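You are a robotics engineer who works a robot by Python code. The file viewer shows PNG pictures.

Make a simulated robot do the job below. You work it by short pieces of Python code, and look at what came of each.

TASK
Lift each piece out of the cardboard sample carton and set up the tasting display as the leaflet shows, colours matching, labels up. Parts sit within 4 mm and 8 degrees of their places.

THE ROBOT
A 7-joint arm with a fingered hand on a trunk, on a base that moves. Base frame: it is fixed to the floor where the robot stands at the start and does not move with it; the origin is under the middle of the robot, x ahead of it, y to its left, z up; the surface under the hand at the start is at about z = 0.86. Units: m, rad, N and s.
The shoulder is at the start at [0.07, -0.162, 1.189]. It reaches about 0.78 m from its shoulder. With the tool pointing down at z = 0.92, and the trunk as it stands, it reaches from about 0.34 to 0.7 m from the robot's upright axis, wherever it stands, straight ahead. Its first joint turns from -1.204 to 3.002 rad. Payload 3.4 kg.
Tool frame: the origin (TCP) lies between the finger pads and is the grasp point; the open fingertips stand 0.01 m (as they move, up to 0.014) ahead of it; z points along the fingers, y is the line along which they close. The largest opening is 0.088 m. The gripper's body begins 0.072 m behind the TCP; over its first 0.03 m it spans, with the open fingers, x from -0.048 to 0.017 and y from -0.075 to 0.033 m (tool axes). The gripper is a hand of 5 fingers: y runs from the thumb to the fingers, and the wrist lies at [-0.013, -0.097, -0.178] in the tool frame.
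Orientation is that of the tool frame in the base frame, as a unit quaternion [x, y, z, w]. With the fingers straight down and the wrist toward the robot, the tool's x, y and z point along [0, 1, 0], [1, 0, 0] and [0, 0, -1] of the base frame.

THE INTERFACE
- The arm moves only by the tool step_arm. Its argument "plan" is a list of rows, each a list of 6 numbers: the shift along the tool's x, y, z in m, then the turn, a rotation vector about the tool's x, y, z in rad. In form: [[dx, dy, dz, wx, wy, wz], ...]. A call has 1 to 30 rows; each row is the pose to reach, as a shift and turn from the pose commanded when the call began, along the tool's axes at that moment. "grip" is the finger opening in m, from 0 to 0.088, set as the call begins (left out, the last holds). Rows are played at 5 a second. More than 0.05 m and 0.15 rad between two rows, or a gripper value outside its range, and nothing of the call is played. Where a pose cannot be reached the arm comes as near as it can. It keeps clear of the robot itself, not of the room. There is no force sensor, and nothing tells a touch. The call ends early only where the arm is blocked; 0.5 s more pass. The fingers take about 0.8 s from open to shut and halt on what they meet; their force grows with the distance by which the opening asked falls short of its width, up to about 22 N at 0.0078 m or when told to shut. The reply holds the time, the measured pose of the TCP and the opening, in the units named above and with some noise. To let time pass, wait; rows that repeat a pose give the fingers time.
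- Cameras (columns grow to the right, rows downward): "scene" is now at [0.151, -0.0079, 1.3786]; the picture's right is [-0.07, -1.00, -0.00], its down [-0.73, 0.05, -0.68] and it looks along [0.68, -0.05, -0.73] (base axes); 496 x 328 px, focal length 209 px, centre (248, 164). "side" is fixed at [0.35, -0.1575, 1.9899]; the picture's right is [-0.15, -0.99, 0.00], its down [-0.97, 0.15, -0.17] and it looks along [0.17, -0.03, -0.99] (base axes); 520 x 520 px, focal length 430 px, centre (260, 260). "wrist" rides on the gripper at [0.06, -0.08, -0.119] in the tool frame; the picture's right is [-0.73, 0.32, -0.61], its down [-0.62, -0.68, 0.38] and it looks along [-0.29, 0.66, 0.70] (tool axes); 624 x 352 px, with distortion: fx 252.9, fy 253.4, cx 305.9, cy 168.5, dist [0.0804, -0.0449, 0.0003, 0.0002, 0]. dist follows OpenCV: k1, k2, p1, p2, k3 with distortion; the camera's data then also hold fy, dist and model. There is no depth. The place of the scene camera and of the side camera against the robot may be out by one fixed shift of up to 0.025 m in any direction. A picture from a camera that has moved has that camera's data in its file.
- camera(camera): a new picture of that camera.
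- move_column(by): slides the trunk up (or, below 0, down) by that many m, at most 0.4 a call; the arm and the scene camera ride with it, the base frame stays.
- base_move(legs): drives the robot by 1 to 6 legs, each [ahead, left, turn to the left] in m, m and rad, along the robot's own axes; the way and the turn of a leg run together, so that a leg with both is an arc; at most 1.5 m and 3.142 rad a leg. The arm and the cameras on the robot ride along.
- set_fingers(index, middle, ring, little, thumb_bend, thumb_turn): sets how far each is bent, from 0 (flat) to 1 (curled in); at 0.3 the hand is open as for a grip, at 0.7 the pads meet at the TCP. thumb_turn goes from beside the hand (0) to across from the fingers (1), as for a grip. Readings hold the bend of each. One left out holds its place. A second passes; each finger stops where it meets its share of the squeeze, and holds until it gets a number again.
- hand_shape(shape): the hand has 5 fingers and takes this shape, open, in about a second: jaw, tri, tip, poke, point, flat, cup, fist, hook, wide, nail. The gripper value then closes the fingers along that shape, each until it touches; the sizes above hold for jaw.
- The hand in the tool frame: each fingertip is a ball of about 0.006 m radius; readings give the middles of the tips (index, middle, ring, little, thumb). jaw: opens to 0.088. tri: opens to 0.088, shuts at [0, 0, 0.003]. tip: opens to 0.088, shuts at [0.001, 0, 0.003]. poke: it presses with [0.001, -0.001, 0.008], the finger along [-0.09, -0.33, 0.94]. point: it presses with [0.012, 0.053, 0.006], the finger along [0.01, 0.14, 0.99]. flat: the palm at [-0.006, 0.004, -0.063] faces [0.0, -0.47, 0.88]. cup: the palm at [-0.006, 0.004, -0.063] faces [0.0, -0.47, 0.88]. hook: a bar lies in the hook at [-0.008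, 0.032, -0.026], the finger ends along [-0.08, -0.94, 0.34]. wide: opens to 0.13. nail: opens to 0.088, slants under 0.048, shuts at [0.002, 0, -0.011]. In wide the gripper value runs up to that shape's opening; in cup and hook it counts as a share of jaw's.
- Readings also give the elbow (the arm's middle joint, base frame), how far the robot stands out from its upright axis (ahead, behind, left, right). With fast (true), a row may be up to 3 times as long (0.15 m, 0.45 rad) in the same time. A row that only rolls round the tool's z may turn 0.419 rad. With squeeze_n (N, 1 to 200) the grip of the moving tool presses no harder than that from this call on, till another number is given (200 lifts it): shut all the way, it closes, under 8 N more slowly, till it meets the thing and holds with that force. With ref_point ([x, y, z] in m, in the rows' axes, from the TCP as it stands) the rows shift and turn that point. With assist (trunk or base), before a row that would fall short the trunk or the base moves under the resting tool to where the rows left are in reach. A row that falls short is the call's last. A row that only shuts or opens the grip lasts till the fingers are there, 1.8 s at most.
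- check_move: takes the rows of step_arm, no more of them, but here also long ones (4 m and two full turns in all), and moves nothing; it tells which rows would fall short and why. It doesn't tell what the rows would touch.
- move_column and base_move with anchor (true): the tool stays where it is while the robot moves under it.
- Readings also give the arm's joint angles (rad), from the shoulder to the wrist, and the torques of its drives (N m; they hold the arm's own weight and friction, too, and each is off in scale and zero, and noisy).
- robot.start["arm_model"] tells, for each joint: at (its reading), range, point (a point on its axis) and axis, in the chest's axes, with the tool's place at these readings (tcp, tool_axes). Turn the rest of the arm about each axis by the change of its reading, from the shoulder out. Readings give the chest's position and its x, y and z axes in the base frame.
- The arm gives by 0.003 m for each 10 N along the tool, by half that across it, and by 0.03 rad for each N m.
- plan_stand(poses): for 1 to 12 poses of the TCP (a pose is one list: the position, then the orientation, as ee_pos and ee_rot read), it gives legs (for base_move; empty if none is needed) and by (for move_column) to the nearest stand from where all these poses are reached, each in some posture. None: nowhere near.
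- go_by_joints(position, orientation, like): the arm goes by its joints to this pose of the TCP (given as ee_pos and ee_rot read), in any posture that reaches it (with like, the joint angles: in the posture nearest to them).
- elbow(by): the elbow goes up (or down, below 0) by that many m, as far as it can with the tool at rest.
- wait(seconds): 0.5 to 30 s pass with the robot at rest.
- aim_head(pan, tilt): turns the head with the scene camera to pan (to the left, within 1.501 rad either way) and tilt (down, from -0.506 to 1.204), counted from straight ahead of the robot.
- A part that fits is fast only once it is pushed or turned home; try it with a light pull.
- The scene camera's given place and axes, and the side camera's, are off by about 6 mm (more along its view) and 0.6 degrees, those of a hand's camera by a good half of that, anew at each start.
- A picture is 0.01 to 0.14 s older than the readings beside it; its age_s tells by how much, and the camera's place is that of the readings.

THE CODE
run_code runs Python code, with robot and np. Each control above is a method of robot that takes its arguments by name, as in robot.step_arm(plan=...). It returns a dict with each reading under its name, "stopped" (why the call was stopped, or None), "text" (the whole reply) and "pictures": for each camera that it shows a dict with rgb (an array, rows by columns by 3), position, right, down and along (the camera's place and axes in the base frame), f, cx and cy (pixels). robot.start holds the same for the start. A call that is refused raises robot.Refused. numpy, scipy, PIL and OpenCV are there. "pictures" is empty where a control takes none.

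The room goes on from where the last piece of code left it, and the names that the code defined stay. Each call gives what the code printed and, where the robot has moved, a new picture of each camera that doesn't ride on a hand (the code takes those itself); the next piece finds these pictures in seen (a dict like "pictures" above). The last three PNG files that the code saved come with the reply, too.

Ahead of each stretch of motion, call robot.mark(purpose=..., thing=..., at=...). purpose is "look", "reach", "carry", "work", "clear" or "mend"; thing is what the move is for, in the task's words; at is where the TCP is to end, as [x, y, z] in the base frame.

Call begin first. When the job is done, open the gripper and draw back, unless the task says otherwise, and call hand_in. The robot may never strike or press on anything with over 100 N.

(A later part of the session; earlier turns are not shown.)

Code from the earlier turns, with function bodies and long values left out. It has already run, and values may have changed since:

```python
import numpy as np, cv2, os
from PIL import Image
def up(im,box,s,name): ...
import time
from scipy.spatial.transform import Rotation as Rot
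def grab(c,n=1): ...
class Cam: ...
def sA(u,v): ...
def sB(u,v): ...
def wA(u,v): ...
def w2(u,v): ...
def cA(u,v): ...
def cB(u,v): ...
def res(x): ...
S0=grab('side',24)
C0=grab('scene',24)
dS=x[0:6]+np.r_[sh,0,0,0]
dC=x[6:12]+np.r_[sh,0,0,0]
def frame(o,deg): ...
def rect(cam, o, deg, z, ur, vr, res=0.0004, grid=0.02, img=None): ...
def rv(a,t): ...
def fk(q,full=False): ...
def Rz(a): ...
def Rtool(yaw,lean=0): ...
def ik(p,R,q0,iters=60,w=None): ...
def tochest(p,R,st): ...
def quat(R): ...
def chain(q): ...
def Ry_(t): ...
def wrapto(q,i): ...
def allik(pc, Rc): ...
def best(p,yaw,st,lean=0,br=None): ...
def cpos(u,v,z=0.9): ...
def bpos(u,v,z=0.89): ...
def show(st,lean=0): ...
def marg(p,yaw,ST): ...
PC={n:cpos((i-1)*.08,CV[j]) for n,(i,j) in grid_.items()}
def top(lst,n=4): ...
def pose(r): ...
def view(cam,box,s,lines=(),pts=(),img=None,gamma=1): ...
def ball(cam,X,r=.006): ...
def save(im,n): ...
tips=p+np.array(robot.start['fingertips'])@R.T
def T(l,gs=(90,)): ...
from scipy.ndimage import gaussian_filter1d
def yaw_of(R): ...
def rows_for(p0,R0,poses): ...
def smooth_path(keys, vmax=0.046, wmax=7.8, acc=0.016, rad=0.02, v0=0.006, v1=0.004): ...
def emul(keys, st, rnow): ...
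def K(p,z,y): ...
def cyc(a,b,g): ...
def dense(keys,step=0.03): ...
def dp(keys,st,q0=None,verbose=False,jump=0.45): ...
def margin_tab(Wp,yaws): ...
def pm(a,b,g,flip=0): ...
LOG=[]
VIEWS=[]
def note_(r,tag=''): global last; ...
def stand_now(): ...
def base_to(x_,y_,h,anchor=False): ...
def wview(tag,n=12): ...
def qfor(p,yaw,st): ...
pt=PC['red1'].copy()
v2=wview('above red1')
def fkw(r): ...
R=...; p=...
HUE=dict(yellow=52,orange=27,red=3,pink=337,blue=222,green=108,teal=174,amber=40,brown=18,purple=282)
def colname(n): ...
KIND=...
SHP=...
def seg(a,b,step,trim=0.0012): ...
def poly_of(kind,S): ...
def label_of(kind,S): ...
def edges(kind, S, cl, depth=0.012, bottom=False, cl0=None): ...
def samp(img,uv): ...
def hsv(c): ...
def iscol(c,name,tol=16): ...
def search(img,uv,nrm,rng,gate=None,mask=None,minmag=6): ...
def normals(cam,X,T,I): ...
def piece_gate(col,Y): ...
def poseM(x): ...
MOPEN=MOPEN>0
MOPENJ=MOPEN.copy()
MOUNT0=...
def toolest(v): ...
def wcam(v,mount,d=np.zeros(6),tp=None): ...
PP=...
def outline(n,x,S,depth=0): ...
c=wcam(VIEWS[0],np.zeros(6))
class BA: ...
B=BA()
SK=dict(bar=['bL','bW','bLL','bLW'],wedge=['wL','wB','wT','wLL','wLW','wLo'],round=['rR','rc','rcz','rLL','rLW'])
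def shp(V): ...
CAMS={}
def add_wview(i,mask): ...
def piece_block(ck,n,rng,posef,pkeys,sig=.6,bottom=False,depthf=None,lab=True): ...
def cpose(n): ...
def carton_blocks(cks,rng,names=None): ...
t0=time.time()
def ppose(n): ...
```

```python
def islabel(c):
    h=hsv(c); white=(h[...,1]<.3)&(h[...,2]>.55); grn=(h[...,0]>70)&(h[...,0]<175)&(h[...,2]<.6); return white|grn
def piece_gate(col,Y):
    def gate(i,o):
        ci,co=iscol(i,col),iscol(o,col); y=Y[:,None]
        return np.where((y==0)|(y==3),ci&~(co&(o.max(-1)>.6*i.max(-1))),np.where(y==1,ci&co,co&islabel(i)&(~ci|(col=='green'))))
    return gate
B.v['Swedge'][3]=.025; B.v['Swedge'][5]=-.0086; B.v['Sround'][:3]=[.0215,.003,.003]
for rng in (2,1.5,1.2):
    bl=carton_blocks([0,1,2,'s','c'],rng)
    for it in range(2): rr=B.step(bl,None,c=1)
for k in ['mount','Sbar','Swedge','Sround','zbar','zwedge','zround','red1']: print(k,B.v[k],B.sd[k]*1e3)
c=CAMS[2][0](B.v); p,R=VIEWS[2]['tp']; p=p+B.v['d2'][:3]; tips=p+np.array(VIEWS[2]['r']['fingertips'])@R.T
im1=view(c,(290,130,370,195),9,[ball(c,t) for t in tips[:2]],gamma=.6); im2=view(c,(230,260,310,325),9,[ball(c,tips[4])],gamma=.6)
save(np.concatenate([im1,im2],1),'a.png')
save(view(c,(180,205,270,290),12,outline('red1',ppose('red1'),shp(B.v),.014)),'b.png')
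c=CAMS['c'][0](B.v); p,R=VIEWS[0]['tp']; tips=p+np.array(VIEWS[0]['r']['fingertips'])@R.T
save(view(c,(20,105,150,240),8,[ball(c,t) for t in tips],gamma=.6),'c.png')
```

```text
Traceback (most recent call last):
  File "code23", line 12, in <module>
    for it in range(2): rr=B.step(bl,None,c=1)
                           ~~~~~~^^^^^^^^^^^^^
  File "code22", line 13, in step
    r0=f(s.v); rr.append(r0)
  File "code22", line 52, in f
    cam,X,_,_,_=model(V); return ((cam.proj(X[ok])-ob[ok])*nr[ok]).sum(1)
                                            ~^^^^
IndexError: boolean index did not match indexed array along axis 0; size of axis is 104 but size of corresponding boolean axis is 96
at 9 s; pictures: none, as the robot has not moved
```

```python
def edges(kind,S,cl,depth=0.012,bottom=False,cl0=None):
    cl0=cl if cl0 is None else cl0; P_=[];T_=[];I_=[];Y=[]
    def add(pt,ref,ty):
        P_.append(pt[0]);T_.append(pt[1]);I_.append(np.broadcast_to(ref,pt[0].shape)); Y.append(np.full(len(pt[0]),ty))
    a0=np.arctan2(cl0[1],cl0[0])
    def arc(r,z,t0,t1,n,ty,ref):
        t=a0+np.radians(np.linspace(t0,t1,n)); add((np.stack([r*np.cos(t),r*np.sin(t),np.full(n,z)],1),np.stack([-np.sin(t),np.cos(t),np.zeros(n)],1)),ref,ty)
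    lb=label_of(kind,S)
    for i in range(4): add(seg(np.r_[lb[i],0],np.r_[lb[(i+1)%4],0],8),np.r_[lb.mean(0),0],2)
    if kind in('bar','wedge'):
        pg=poly_of(kind,S); n=len(pg); bv=S['bev']*.3; fr=[]; pg0=poly_of(kind,SHP)
        for i in range(n):
            a,b=pg[i],pg[(i+1)%n]; e=(b-a)/np.linalg.norm(b-a); nn=np.array([e[1],-e[0]]); e0=pg0[(i+1)%n]-pg0[i]; fr.append((cl0[:2]-pg0[i])@np.array([e0[1],-e0[0]])>0)
            k=(16,8,16,8)[i] if not(kind=='wedge' and i==3) else 3
            add(seg(np.r_[a-nn*bv,-bv],np.r_[b-nn*bv,-bv],k,.0018),np.zeros(3),1 if fr[-1] else 0)
            if bottom and fr[-1]: add(seg(np.r_[a+nn*-bv,-depth+bv],np.r_[b+nn*-bv,-depth+bv],k,.0018),np.array([0,0,-depth/2]),3)
        for i in range(n):
            if fr[i]!=fr[i-1]:
                a=pg[i]*(1-.0004/np.linalg.norm(pg[i])); add(seg(np.r_[a,-.001],np.r_[a,-depth],6),np.array([0,0,-depth/2]),0)
    elif kind=='round':
        R_,c_,cz=S['rR'],S['rc'],S['rcz']
        el=np.arctan2(cl0[2],np.hypot(cl0[0],cl0[1])); k=np.tan(el)
        lim=180 if k>=1 else np.degrees(np.arccos(-k))
        arc(R_,-cz,88,min(lim,180)-3,14,0,np.array([0,0,-cz])); arc(R_,-cz,-88,-min(lim,180)+3,14,0,np.array([0,0,-cz]))
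        if lim<172: arc(R_-c_,0,lim+4,356-lim,8,0,np.zeros(3))
        arc(R_-c_,0,-70,70,14,1,np.zeros(3)); arc(R_,-cz,-60,60,12,1,np.zeros(3))
        d=np.hypot(cl[0],cl[1]); a1=np.arctan2(cl[1],cl[0])
        for sg in (1,-1):
            t=a1+sg*np.arccos(min(R_/d,1)); a=R_*np.array([np.cos(t),np.sin(t)]); add(seg(np.r_[a,-cz],np.r_[a,-depth+(cz if bottom else 0)],5),np.array([0,0,-depth/2]),0)
        if bottom: arc(R_,-depth+cz,-65,65,16,3,np.array([0,0,-depth/2]))
    return np.concatenate(P_),np.concatenate(T_),np.concatenate(I_),np.concatenate(Y)
B.v['Swedge'][3]=.025; B.v['Swedge'][5]=-.0086; B.v['Sround'][:3]=[.0215,.003,.003]
for rng in (2,1.5,1.2):
    bl=carton_blocks([0,1,2,'s','c'],rng)
    for it in range(2): rr=B.step(bl,None,c=1)
for k in ['mount','Sbar','Swedge','Sround','zbar','zwedge','zround','red1']: print(k,B.v[k],B.sd[k]*1e3)
c=CAMS[2][0](B.v); p,R=VIEWS[2]['tp']; p=p+B.v['d2'][:3]; tips=p+np.array(VIEWS[2]['r']['fingertips'])@R.T
im1=view(c,(290,130,370,195),9,[ball(c,t) for t in tips[:2]],gamma=.6); im2=view(c,(230,260,310,325),9,[ball(c,tips[4])],gamma=.6)
save(np.concatenate([im1,im2],1),'a.png')
save(view(c,(180,205,270,290),12,outline('red1',ppose('red1'),shp(B.v),.014)),'b.png')
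c=CAMS['c'][0](B.v); p,R=VIEWS[0]['tp']; tips=p+np.array(VIEWS[0]['r']['fingertips'])@R.T
save(view(c,(20,105,150,240),8,[ball(c,t) for t in tips],gamma=.6),'c.png')
```

```text
mount [ 0.0041 -0.0017 -0.      0.0003 -0.0037  0.0042] [1.0198 1.07   2.2875 1.9652 1.8545 2.9361]
Sbar [0.0571 0.0293 0.036  0.0196] [0.2308 0.1172 0.2133 0.1799]
Swedge [ 0.0527  0.0375  0.0075  0.0265  0.0153 -0.0099] [0.487  0.3201 0.4084 0.3885 0.2973 0.3035]
Sround [0.0213 0.0021 0.0021 0.0284 0.0175] [0.0936 0.1443 0.2618 0.2193 0.2657]
zbar [0.9051] [2.3437]
zwedge [0.9057] [2.3699]
zround [0.9033] [2.3574]
red1 [0.47   0.2432 0.1574] [ 0.9049  0.8441 14.1508]
at 9 s; pictures: a.png, b.png, c.png
```

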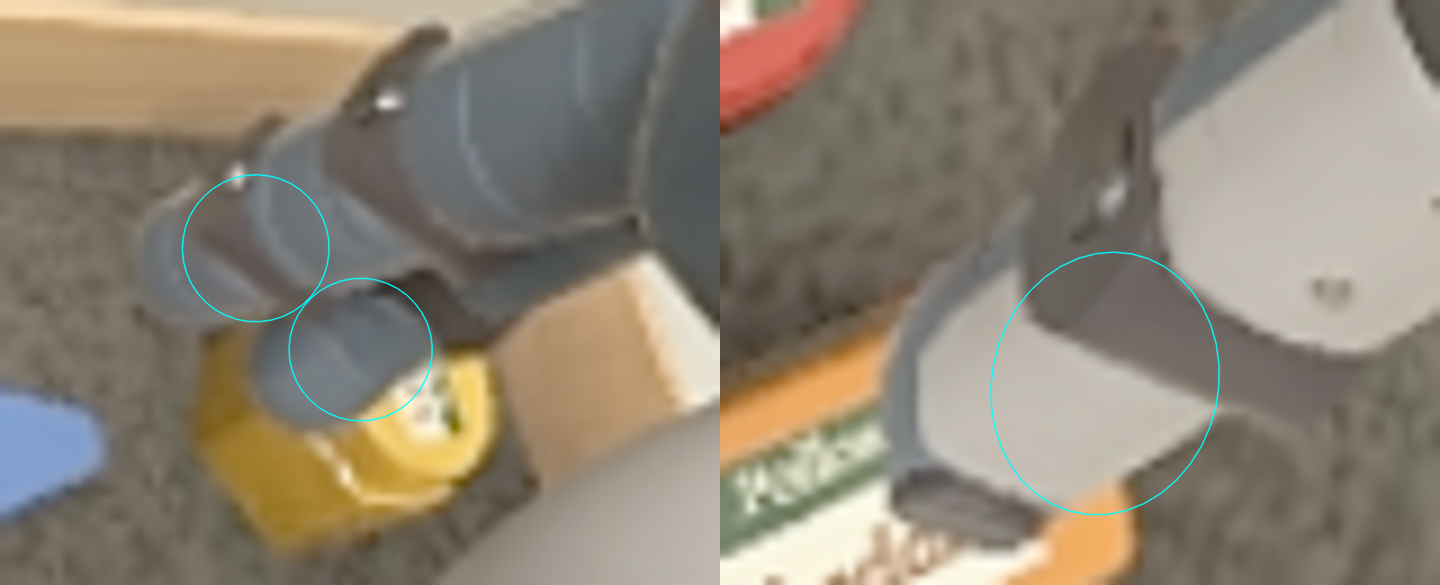

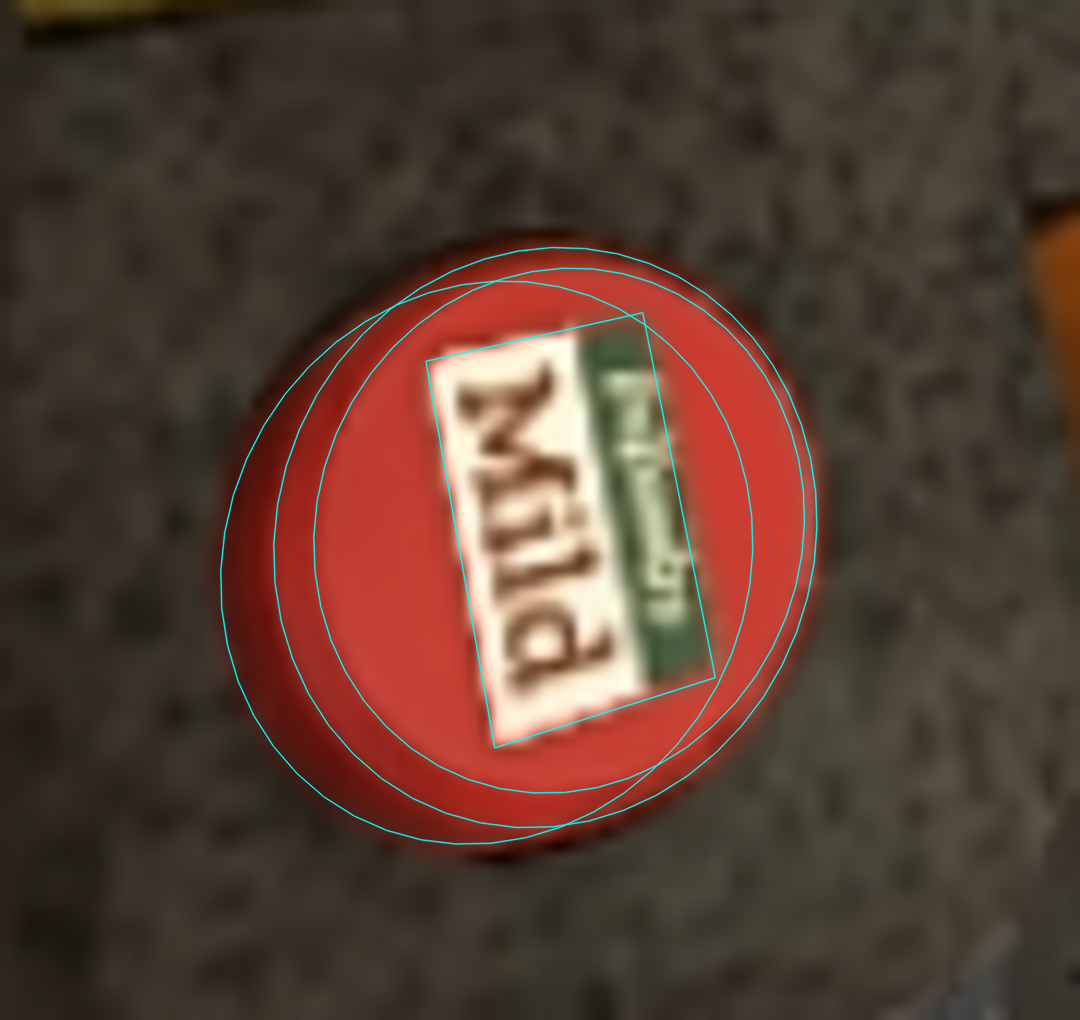

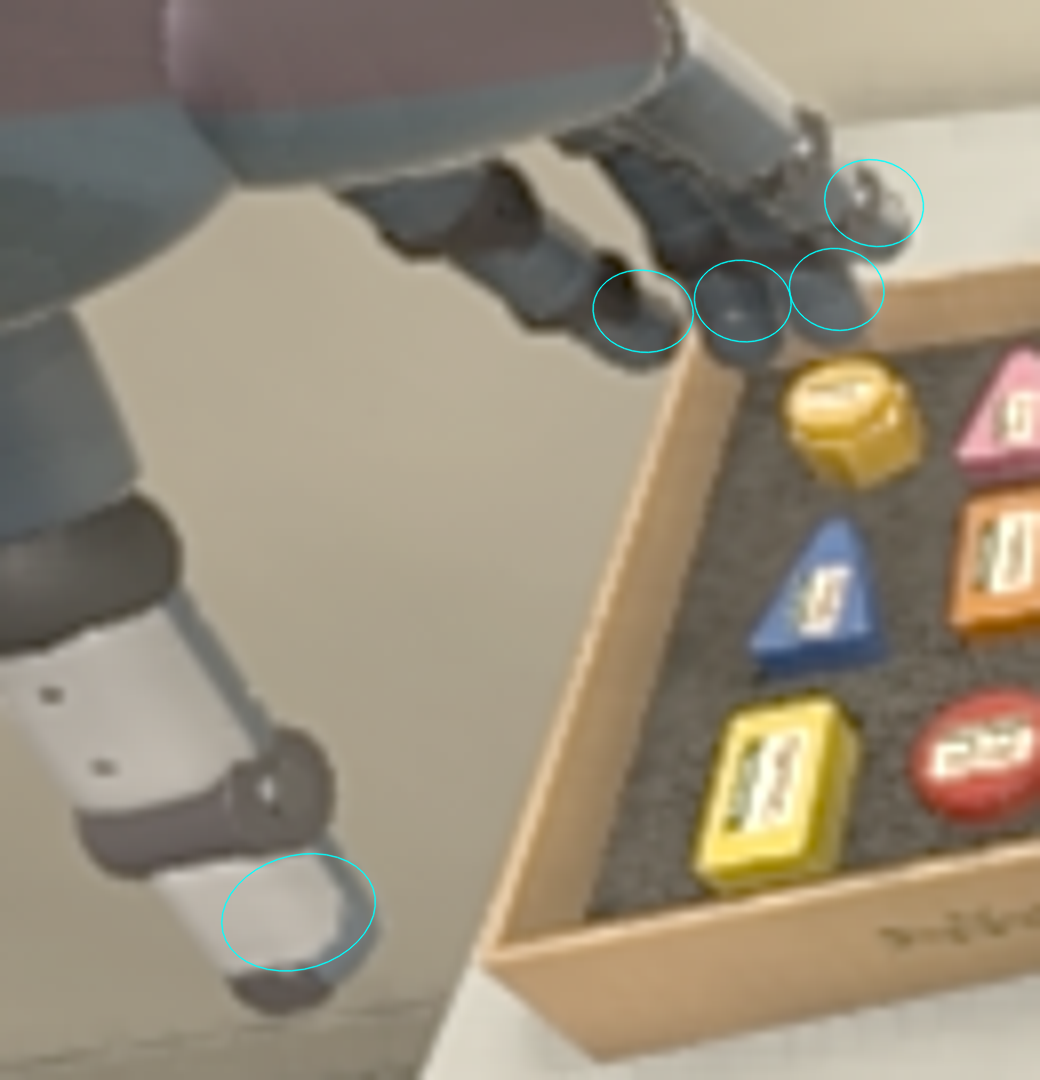

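```python
CMD=np.r_[pt,54.5]
def go(keys,tag='',grip=None,sq=None,check=True,hold=0,**kw):
    global CMD
    Kp=smooth_path([CMD]+[list(k) for k in keys],**kw)
    if hold: Kp=np.r_[Kp,np.repeat(Kp[-1:],hold,0)]
    assert len(Kp)<=30,len(Kp)
    rows=rows_for(CMD[:3],Rtool(CMD[3]),[(k[:3],Rtool(k[3])) for k in Kp])
    if check:
        t=robot.check_move(plan=rows)['text']
        if 'would fall short' in t: raise RuntimeError(t)
    a={}
    if grip is not None: a['grip']=float(grip)
    if sq is not None: a['squeeze_n']=sq
    r=robot.step_arm(plan=rows,**a); CMD=Kp[-1].copy(); note_(r,tag); pf,Rf=fkw(r)
    print('   rows',len(rows),'ee-cmd',np.round((np.array(r['ee_pos'])-CMD[:3])*1e3,1),'fk-cmd',np.round((pf-CMD[:3])*1e3,1),'dyaw',round((yaw_of(Rf)-CMD[3]+180)%360-180,2),'chest z',r['chest position'][2])
    if r['stopped']: raise RuntimeError('stopped: '+str(r['stopped']))
    return r
def grip_(w,tag,sq=None):
    a={} if sq is None else dict(squeeze_n=sq)
    r=robot.step_arm(plan=[[0,0,0,0,0,0]],grip=float(w),**a); note_(r,tag); print('   tips',np.round(np.array(r['fingertips'])[[0,1,4]]*1e3,1).tolist(),r['bend']); return r
def mark(pu,th,at): robot.mark(purpose=pu,thing=th,at=[round(float(a),4) for a in at[:3]])
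x_=ppose('red1')
mark('reach','red round piece',[x_[0],x_[1],.9])
go([[x_[0],x_[1],.93,54.5]],'hover',grip=.058,sq=10); print(last['fingertips'])
v=wview('hover red1'); c=wcam(v,B.v['mount']); p,R=toolest(v); tips=p+np.array(v['r']['fingertips'])@R.T
save(view(c,(170,90,400,330),5,sum([outline(n,ppose(n),shp(B.v)) for n in PP if np.linalg.norm(PP[n][:2]-x_[:2])<.11],[])+[(ball(c,t),(255,0,255)) for t in tips[[0,1,4]]]),'a.png')
```

```text
hover: t=10.4 p=[0.47   0.2441 0.931 ] yaw=54.62 tilt=[-0.25 -0.04] w=0.0571 q=[ 1.13 -0.13 -1.6   1.35  0.67 -1.03  0.84] stop=None
   rows 5 ee-cmd [0.  0.9 1. ] fk-cmd [0.9 1.4 0.3] dyaw 0.11 chest z 1.268
[[0.0067, 0.0354, 0.0033], [-0.0065, 0.0348, 0.0029], [-0.0204, -0.006, -0.0464], [-0.0297, -0.0071, -0.0515], [0.0003, -0.0351, 0.0023]]
at 10 s; pictures: scene, side, a.png
```

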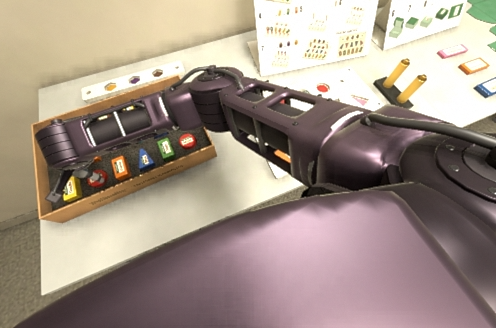

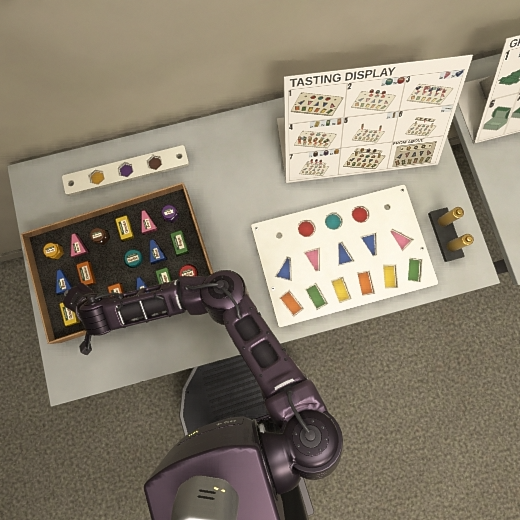

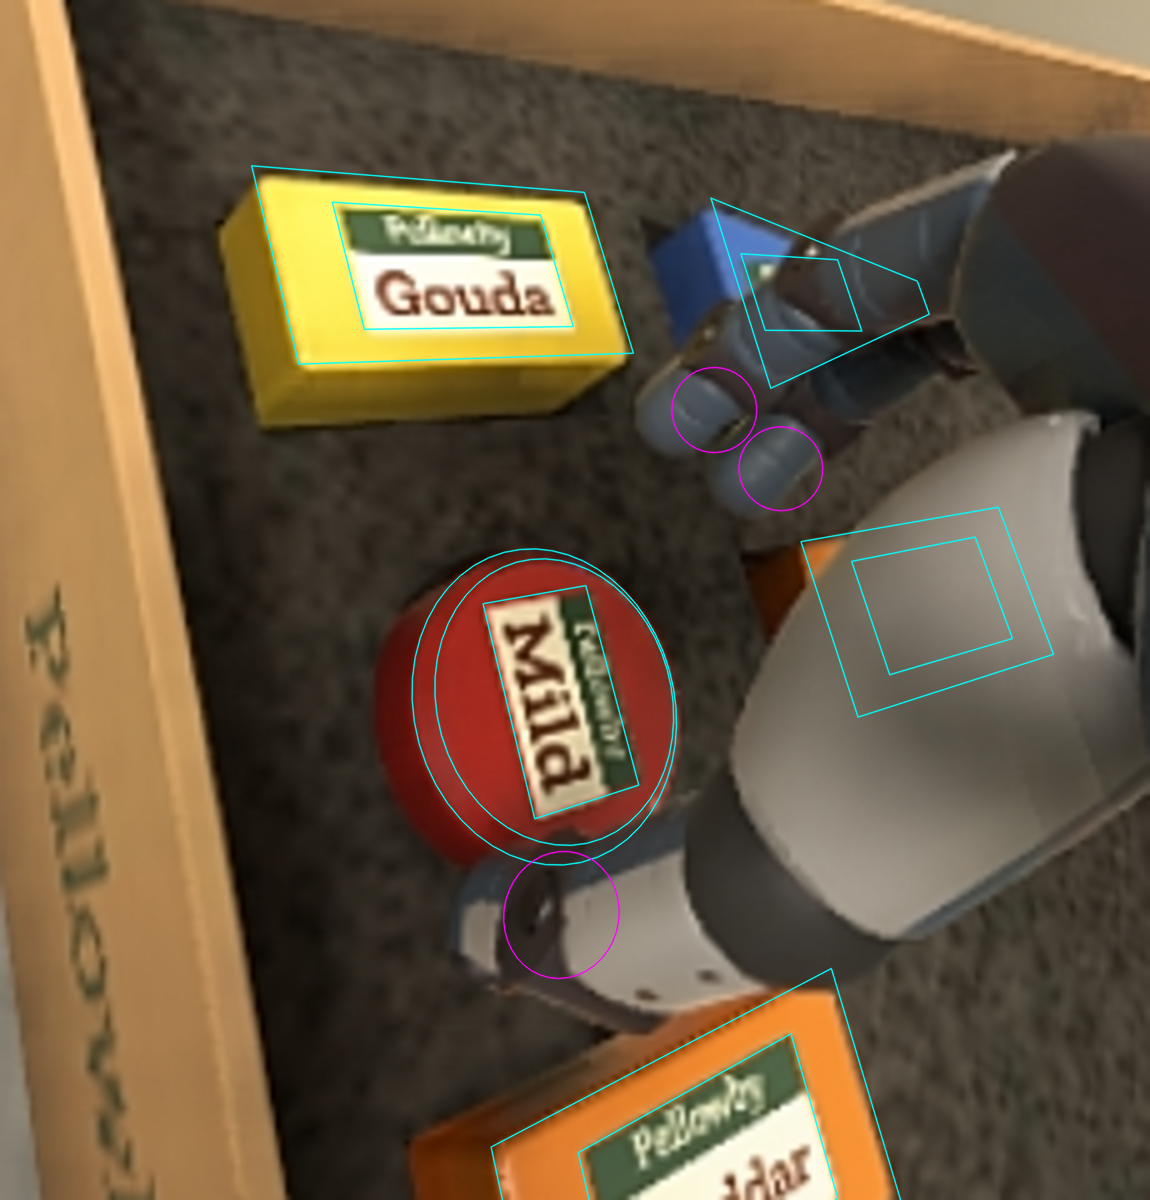

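```python
def handmask(v):
    c=wcam(v,B.v['mount'],tp=(np.zeros(3),np.eye(3))); tp=np.array(v['r']['fingertips']); M=np.zeros((352,624),np.uint8)
    def hull(pts): cv2.fillConvexPoly(M,cv2.convexHull(np.round(np.concatenate(pts)).astype(np.int32)),1)
    cv2.fillPoly(M,[np.array([(360,140),(368,120),(385,112),(410,116),(624,140),(624,352),(462,352),(440,305),(398,250),(385,175),(362,160)])],1)
    hull([c.proj(ball(c,tp[4]+[.0005,0,.003],.0085)),c.proj(ball(c,tp[4]+[0,-.004,-.014],.0095)),np.array([(305,255),(313,238),(335,288),(356,278)])])
    hull([np.array([(311,240),(322,215),(342,191),(365,176),(390,168),(402,250),(352,282),(312,262)])])
    for i in (0,1): hull([c.proj(ball(c,tp[i]+[0,-.001,.004],.0075)),c.proj(ball(c,tp[i]+[0,.006,-.012],.009)),np.array([(372,118),(365,165)])])
    return M>0
add_wview(3,handmask(VIEWS[3]))
for rng in (3,1.5):
    bl=carton_blocks([0,1,2,3,'s','c'],rng)
    for it in range(2): rr=B.step(bl,None,c=1)
for k in ['mount','Sbar','Sround','zbar','zround','red1','d3']: print(k,B.v[k],B.sd[k]*1e3)
def truetool(i):
    p,R=VIEWS[i]['tp']; d=B.v['d%d'%i]; return p+d[:3],Rot.from_rotvec(d[3:]).as_matrix()@R
off=truetool(3)[0]-CMD[:3]; print('true-cmd',off*1e3)
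x_=ppose('red1'); tgt=np.r_[x_[:2],x_[2]-.0035]-off; print(tgt)
go([np.r_[tgt,54.5]],'down')
grip_(0,'shut',10)
v=wview('held red1 in carton'); c=wcam(v,B.v['mount']); p,R=toolest(v); tips=p+np.array(v['r']['fingertips'])@R.T
im=v['p']['rgb'].copy(); m=handmask(v); im[m^(cv2.erode(m.astype(np.uint8),np.ones((3,3)))>0)]=(255,255,0)
save(view(c,(220,120,400,310),6,outline('red1',ppose('red1'),shp(B.v))+[(ball(c,t),(255,0,255)) for t in tips[[0,1,4]]],img=im),'a.png')
```

```text
mount [ 0.0043 -0.0018 -0.0004 -0.     -0.0036  0.0046] [0.8831 0.9359 2.2626 1.7244 1.5334 2.8886]
Sbar [0.0573 0.0294 0.0359 0.0197] [0.1902 0.097  0.176  0.1318]
Sround [0.0214 0.0022 0.0024 0.0282 0.0175] [0.0757 0.1103 0.1806 0.1723 0.2045]
zbar [0.9043] [2.2882]
zround [0.903] [2.2968]
red1 [0.4704 0.2433 0.1609] [ 0.8382  0.807  11.4155]
d3 [-0.0005  0.0002  0.0006  0.0008  0.0001  0.    ] [0.4274 0.4244 0.4588 1.2271 1.2117 0.9925]
true-cmd [-0.2556  1.5796  1.2015]
[0.4707 0.2417 0.8983]
down: t=11.4 p=[0.4712 0.2411 0.9018] yaw=54.72 tilt=[0.21 0.29] w=0.0566 q=[ 1.07 -0.13 -1.62  1.29  0.62 -0.96  0.83] stop=None
   rows 3 ee-cmd [ 0.5 -0.6  3.5] fk-cmd [-0.6 -0.2  3.7] dyaw 0.21 chest z 1.2682
shut: t=12.1 p=[0.4709 0.2412 0.9018] yaw=54.62 tilt=[0.18 0.18] w=0.0505 q=[ 1.07 -0.13 -1.62  1.29  0.62 -0.97  0.83] stop=None
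   tips [[6.6, 31.1, 3.0], [-6.9, 30.1, 3.0], [-0.4, -32.5, 2.0]] [0.47, 0.49, 0.95, 0.96, 0.47, 1.0]
at 12 s; pictures: scene, side, a.png
```

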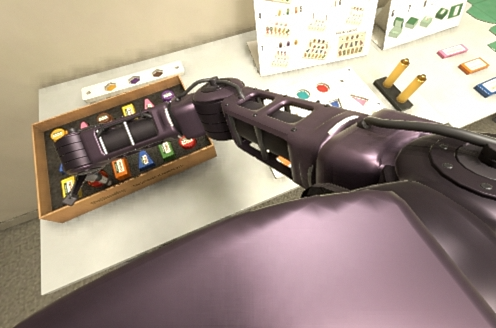

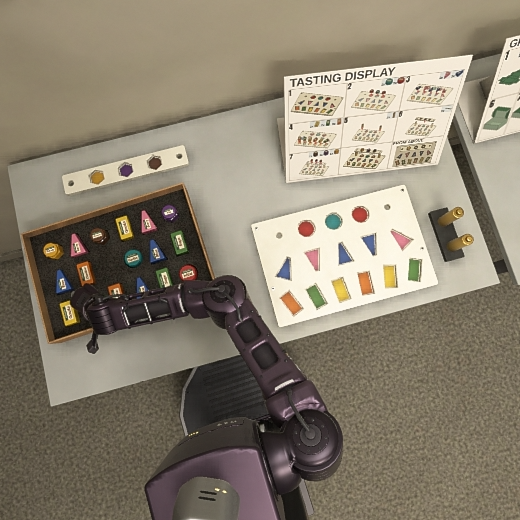

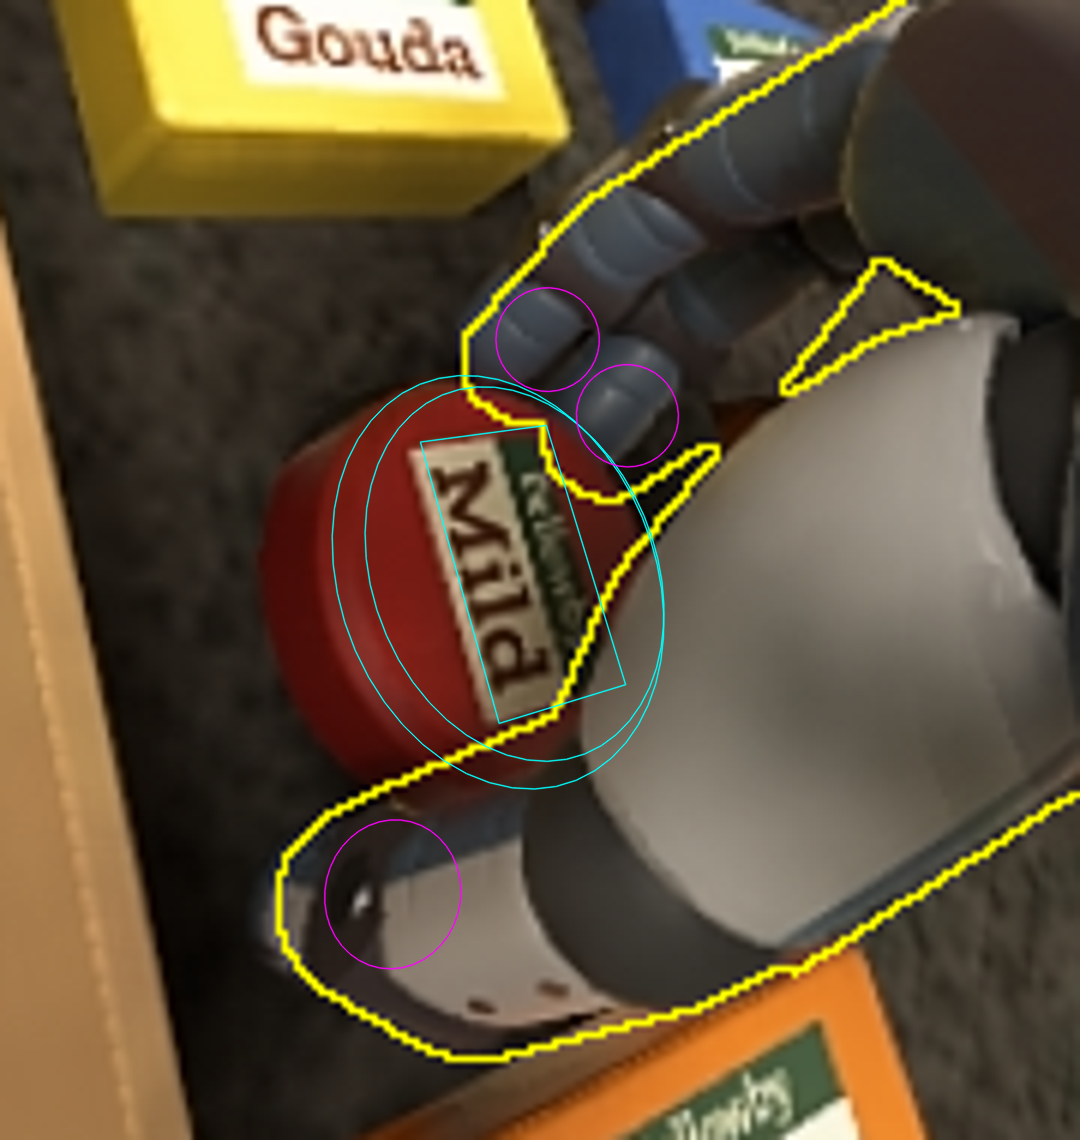

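```python
print([l[1]['joint torques'] for l in LOG[-3:]])
mark('reach','red round piece',CMD[:3]+[0,0,.0035])
go([CMD+[0,0,.0035,0]],'ease',hold=2); print(last['fingertips'],last['joint torques'])
v=wview('held red1 in carton 2'); c=wcam(v,B.v['mount']); p,R=toolest(v); tips=p+np.array(v['r']['fingertips'])@R.T
save(view(c,(220,120,400,310),6,outline('red1',ppose('red1'),shp(B.v))+[(ball(c,t),(255,0,255)) for t in tips[[0,1,4]]],gamma=.7),'a.png')
```

```text
[[11.31, -2.55, 4.91, 2.15, -0.37, 0.23, 0.03], [7.23, -2.17, 1.72, 0.67, 0.28, -0.41, -0.05], [7.77, -1.7, 1.78, 0.81, 0.28, -0.37, -0.12]]
ease: t=13.2 p=[0.4712 0.2432 0.9027] yaw=54.72 tilt=[-0.11  0.03] w=0.0382 q=[ 1.08 -0.13 -1.62  1.29  0.63 -0.97  0.83] stop=None
   rows 3 ee-cmd [0.5 1.5 0.9] fk-cmd [-0.2  1.1  2.6] dyaw 0.15 chest z 1.2692
[[0.0084, 0.0256, 0.0026], [-0.007, 0.0263, 0.0037], [-0.0216, -0.0061, -0.0498], [-0.0298, -0.0071, -0.0552], [0.0003, -0.0252, 0.0021]] [10.64, -3.5, 3.83, 1.95, 0.08, -0.05, -0.02]
at 13 s; pictures: scene, side, a.png
```

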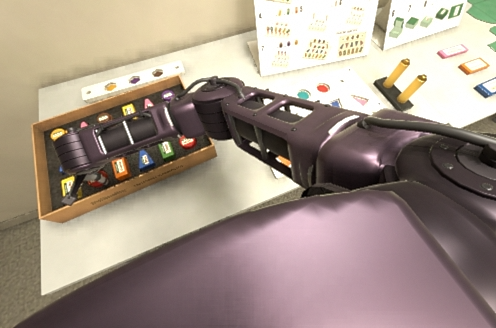

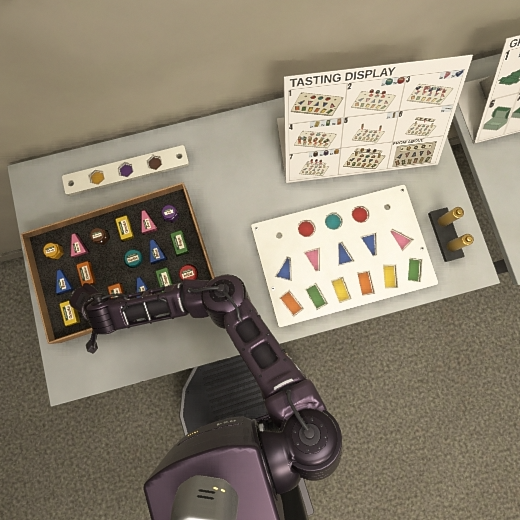

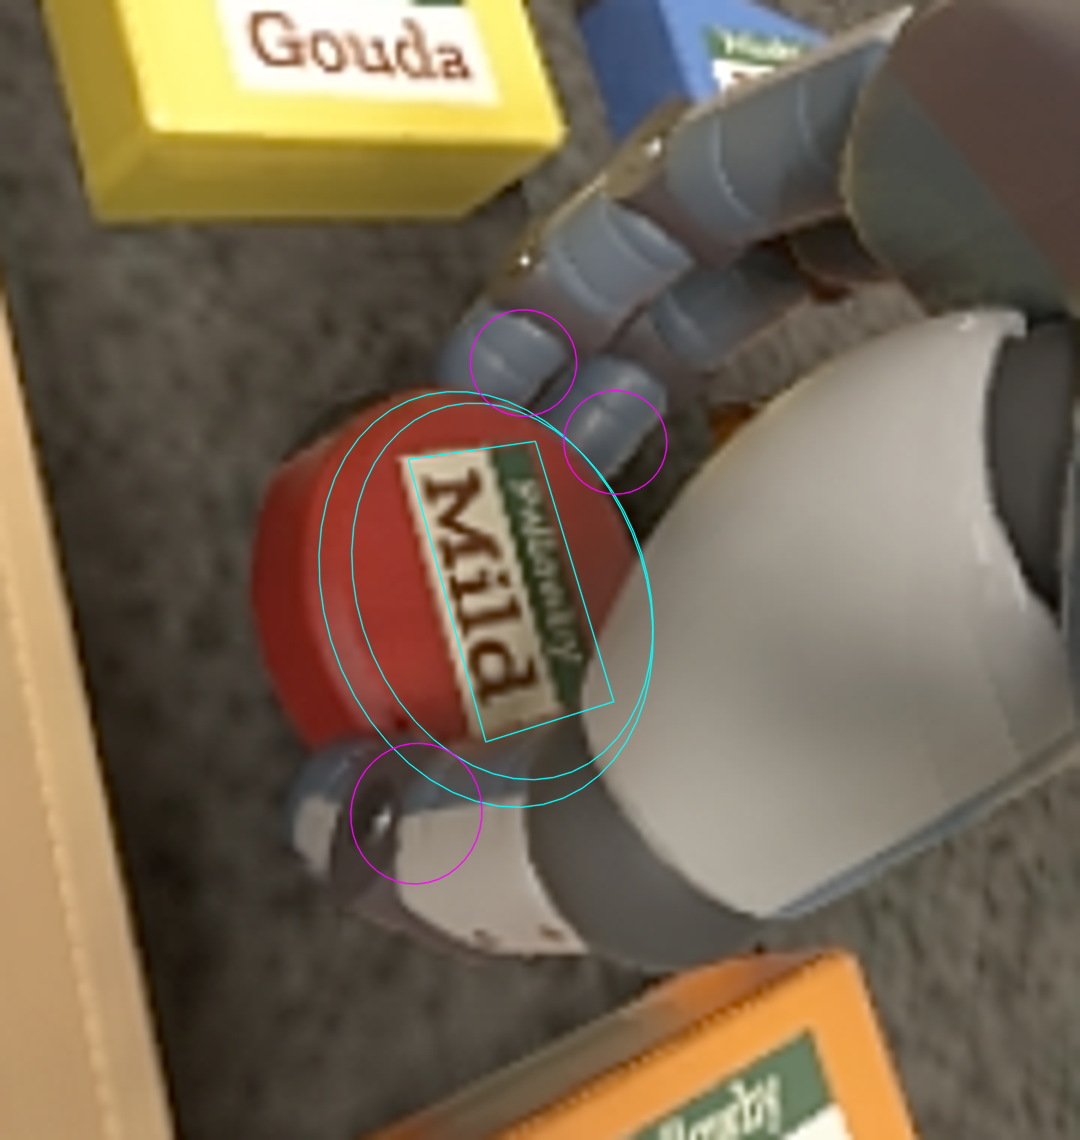

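```python
pb=bpos(.0984,.0725,.93)
mark('carry','red round piece',[pb[0],pb[1],.895])
go([[CMD[0],CMD[1],.975,CMD[3]],[pb[0],pb[1],.975,51],[pb[0],pb[1],.93,51]],'carry',rad=.025); print(last['fingertips'])
v=wview('red1 over R1'); c=wcam(v,B.v['mount'])
save(view(c,(0,0,624,352),2),'a.png'); save(view(c,(190,130,390,330),6),'b.png')
```

```text
carry: t=17.7 p=[ 0.5853 -0.3145  0.9308] yaw=50.99 tilt=[-0.18 -0.18] w=0.0372 q=[ 1.11  1.26 -1.54  1.55  1.87 -0.61 -0.72] stop=None
   rows 18 ee-cmd [ 0.1 -1.   0.8] fk-cmd [-0.1  0.3  0.5] dyaw 0.06 chest z 1.2688
[[0.0067, 0.024, 0.0032], [-0.0066, 0.0244, 0.0039], [-0.0207, -0.0039, -0.0551], [-0.0304, -0.0057, -0.0592], [0.0006, -0.0262, 0.0018]]
at 18 s; pictures: scene, side, a.png, b.png
```

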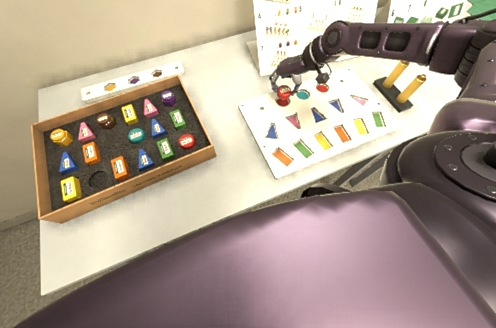

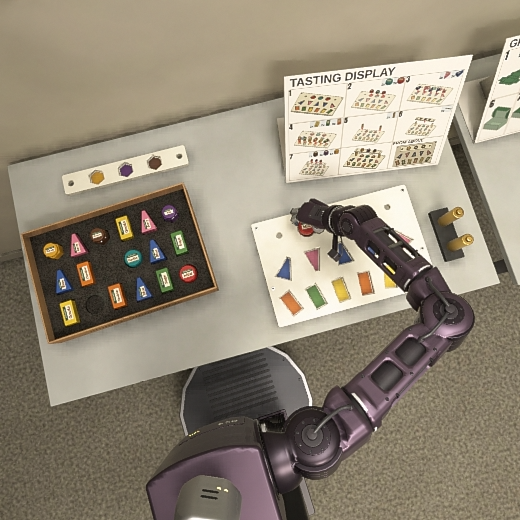

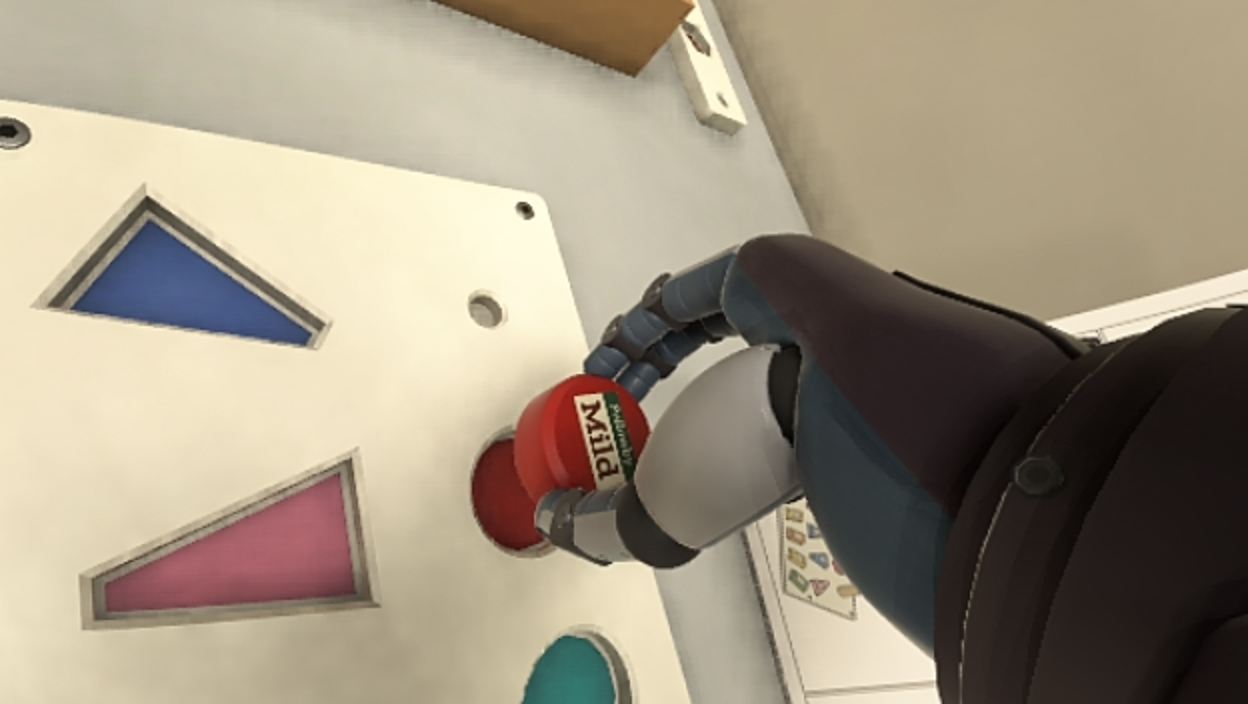

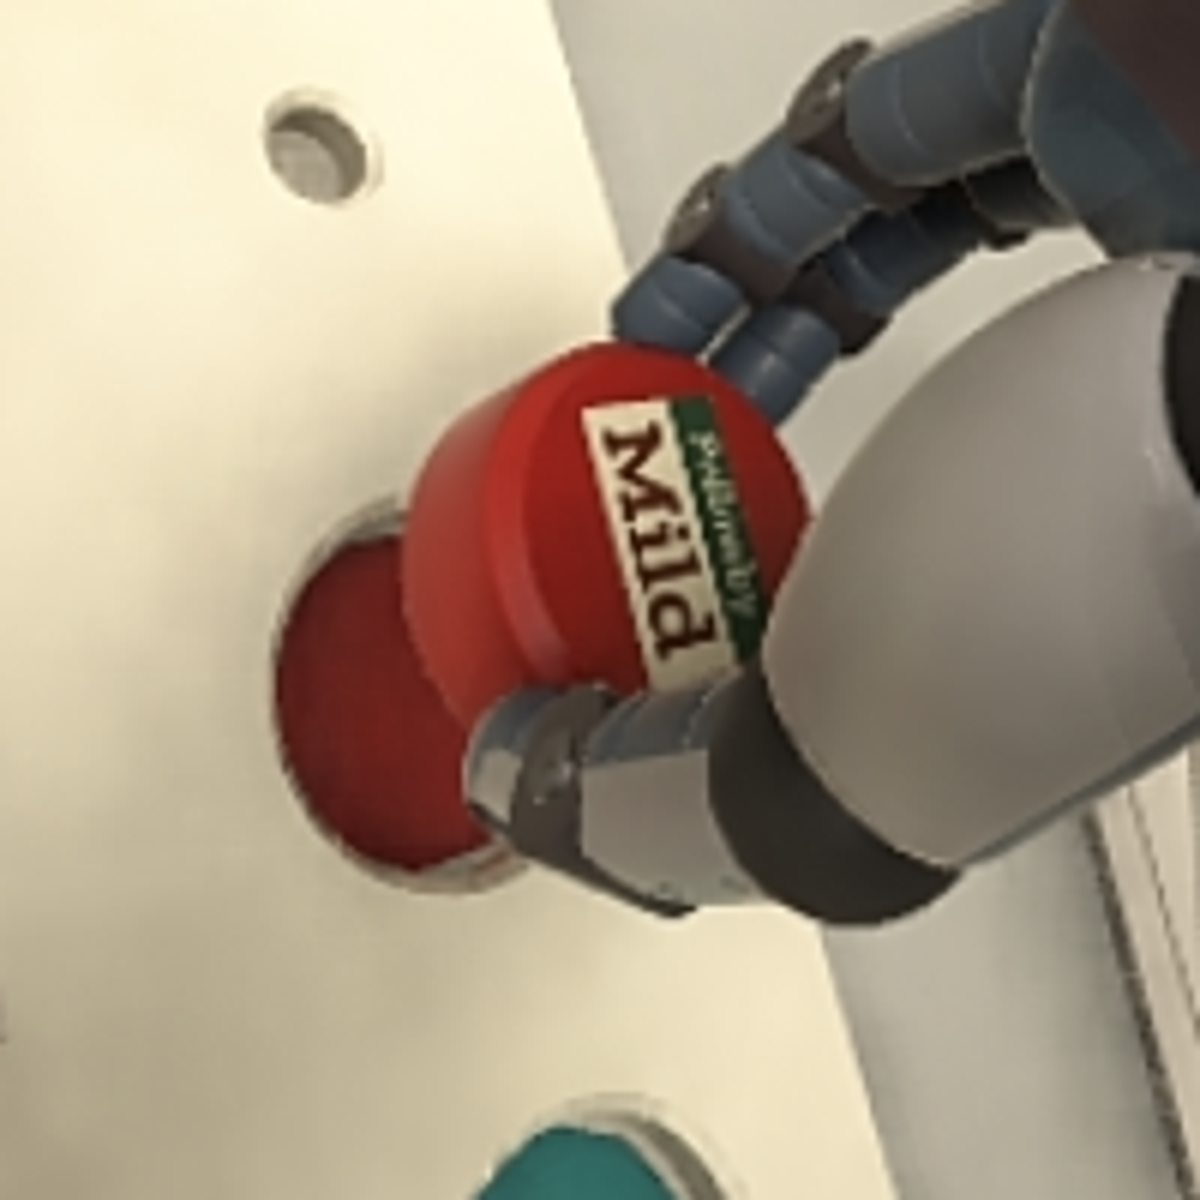

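```python
save(view(c,(0,80,200,330),5.5),'a.png')
S1=grab('side',16); C2=grab('scene',16)
save(view(Cam(C2),(230,40,440,180),6),'b.png')
Image.fromarray(rect(c,(0.495,-0.396),6.05,0.875,(-.06,.16),(-.03,.23),res=.00022)).save('c.png')
```

```text
at 18 s; pictures: a.png, b.png, c.png
```

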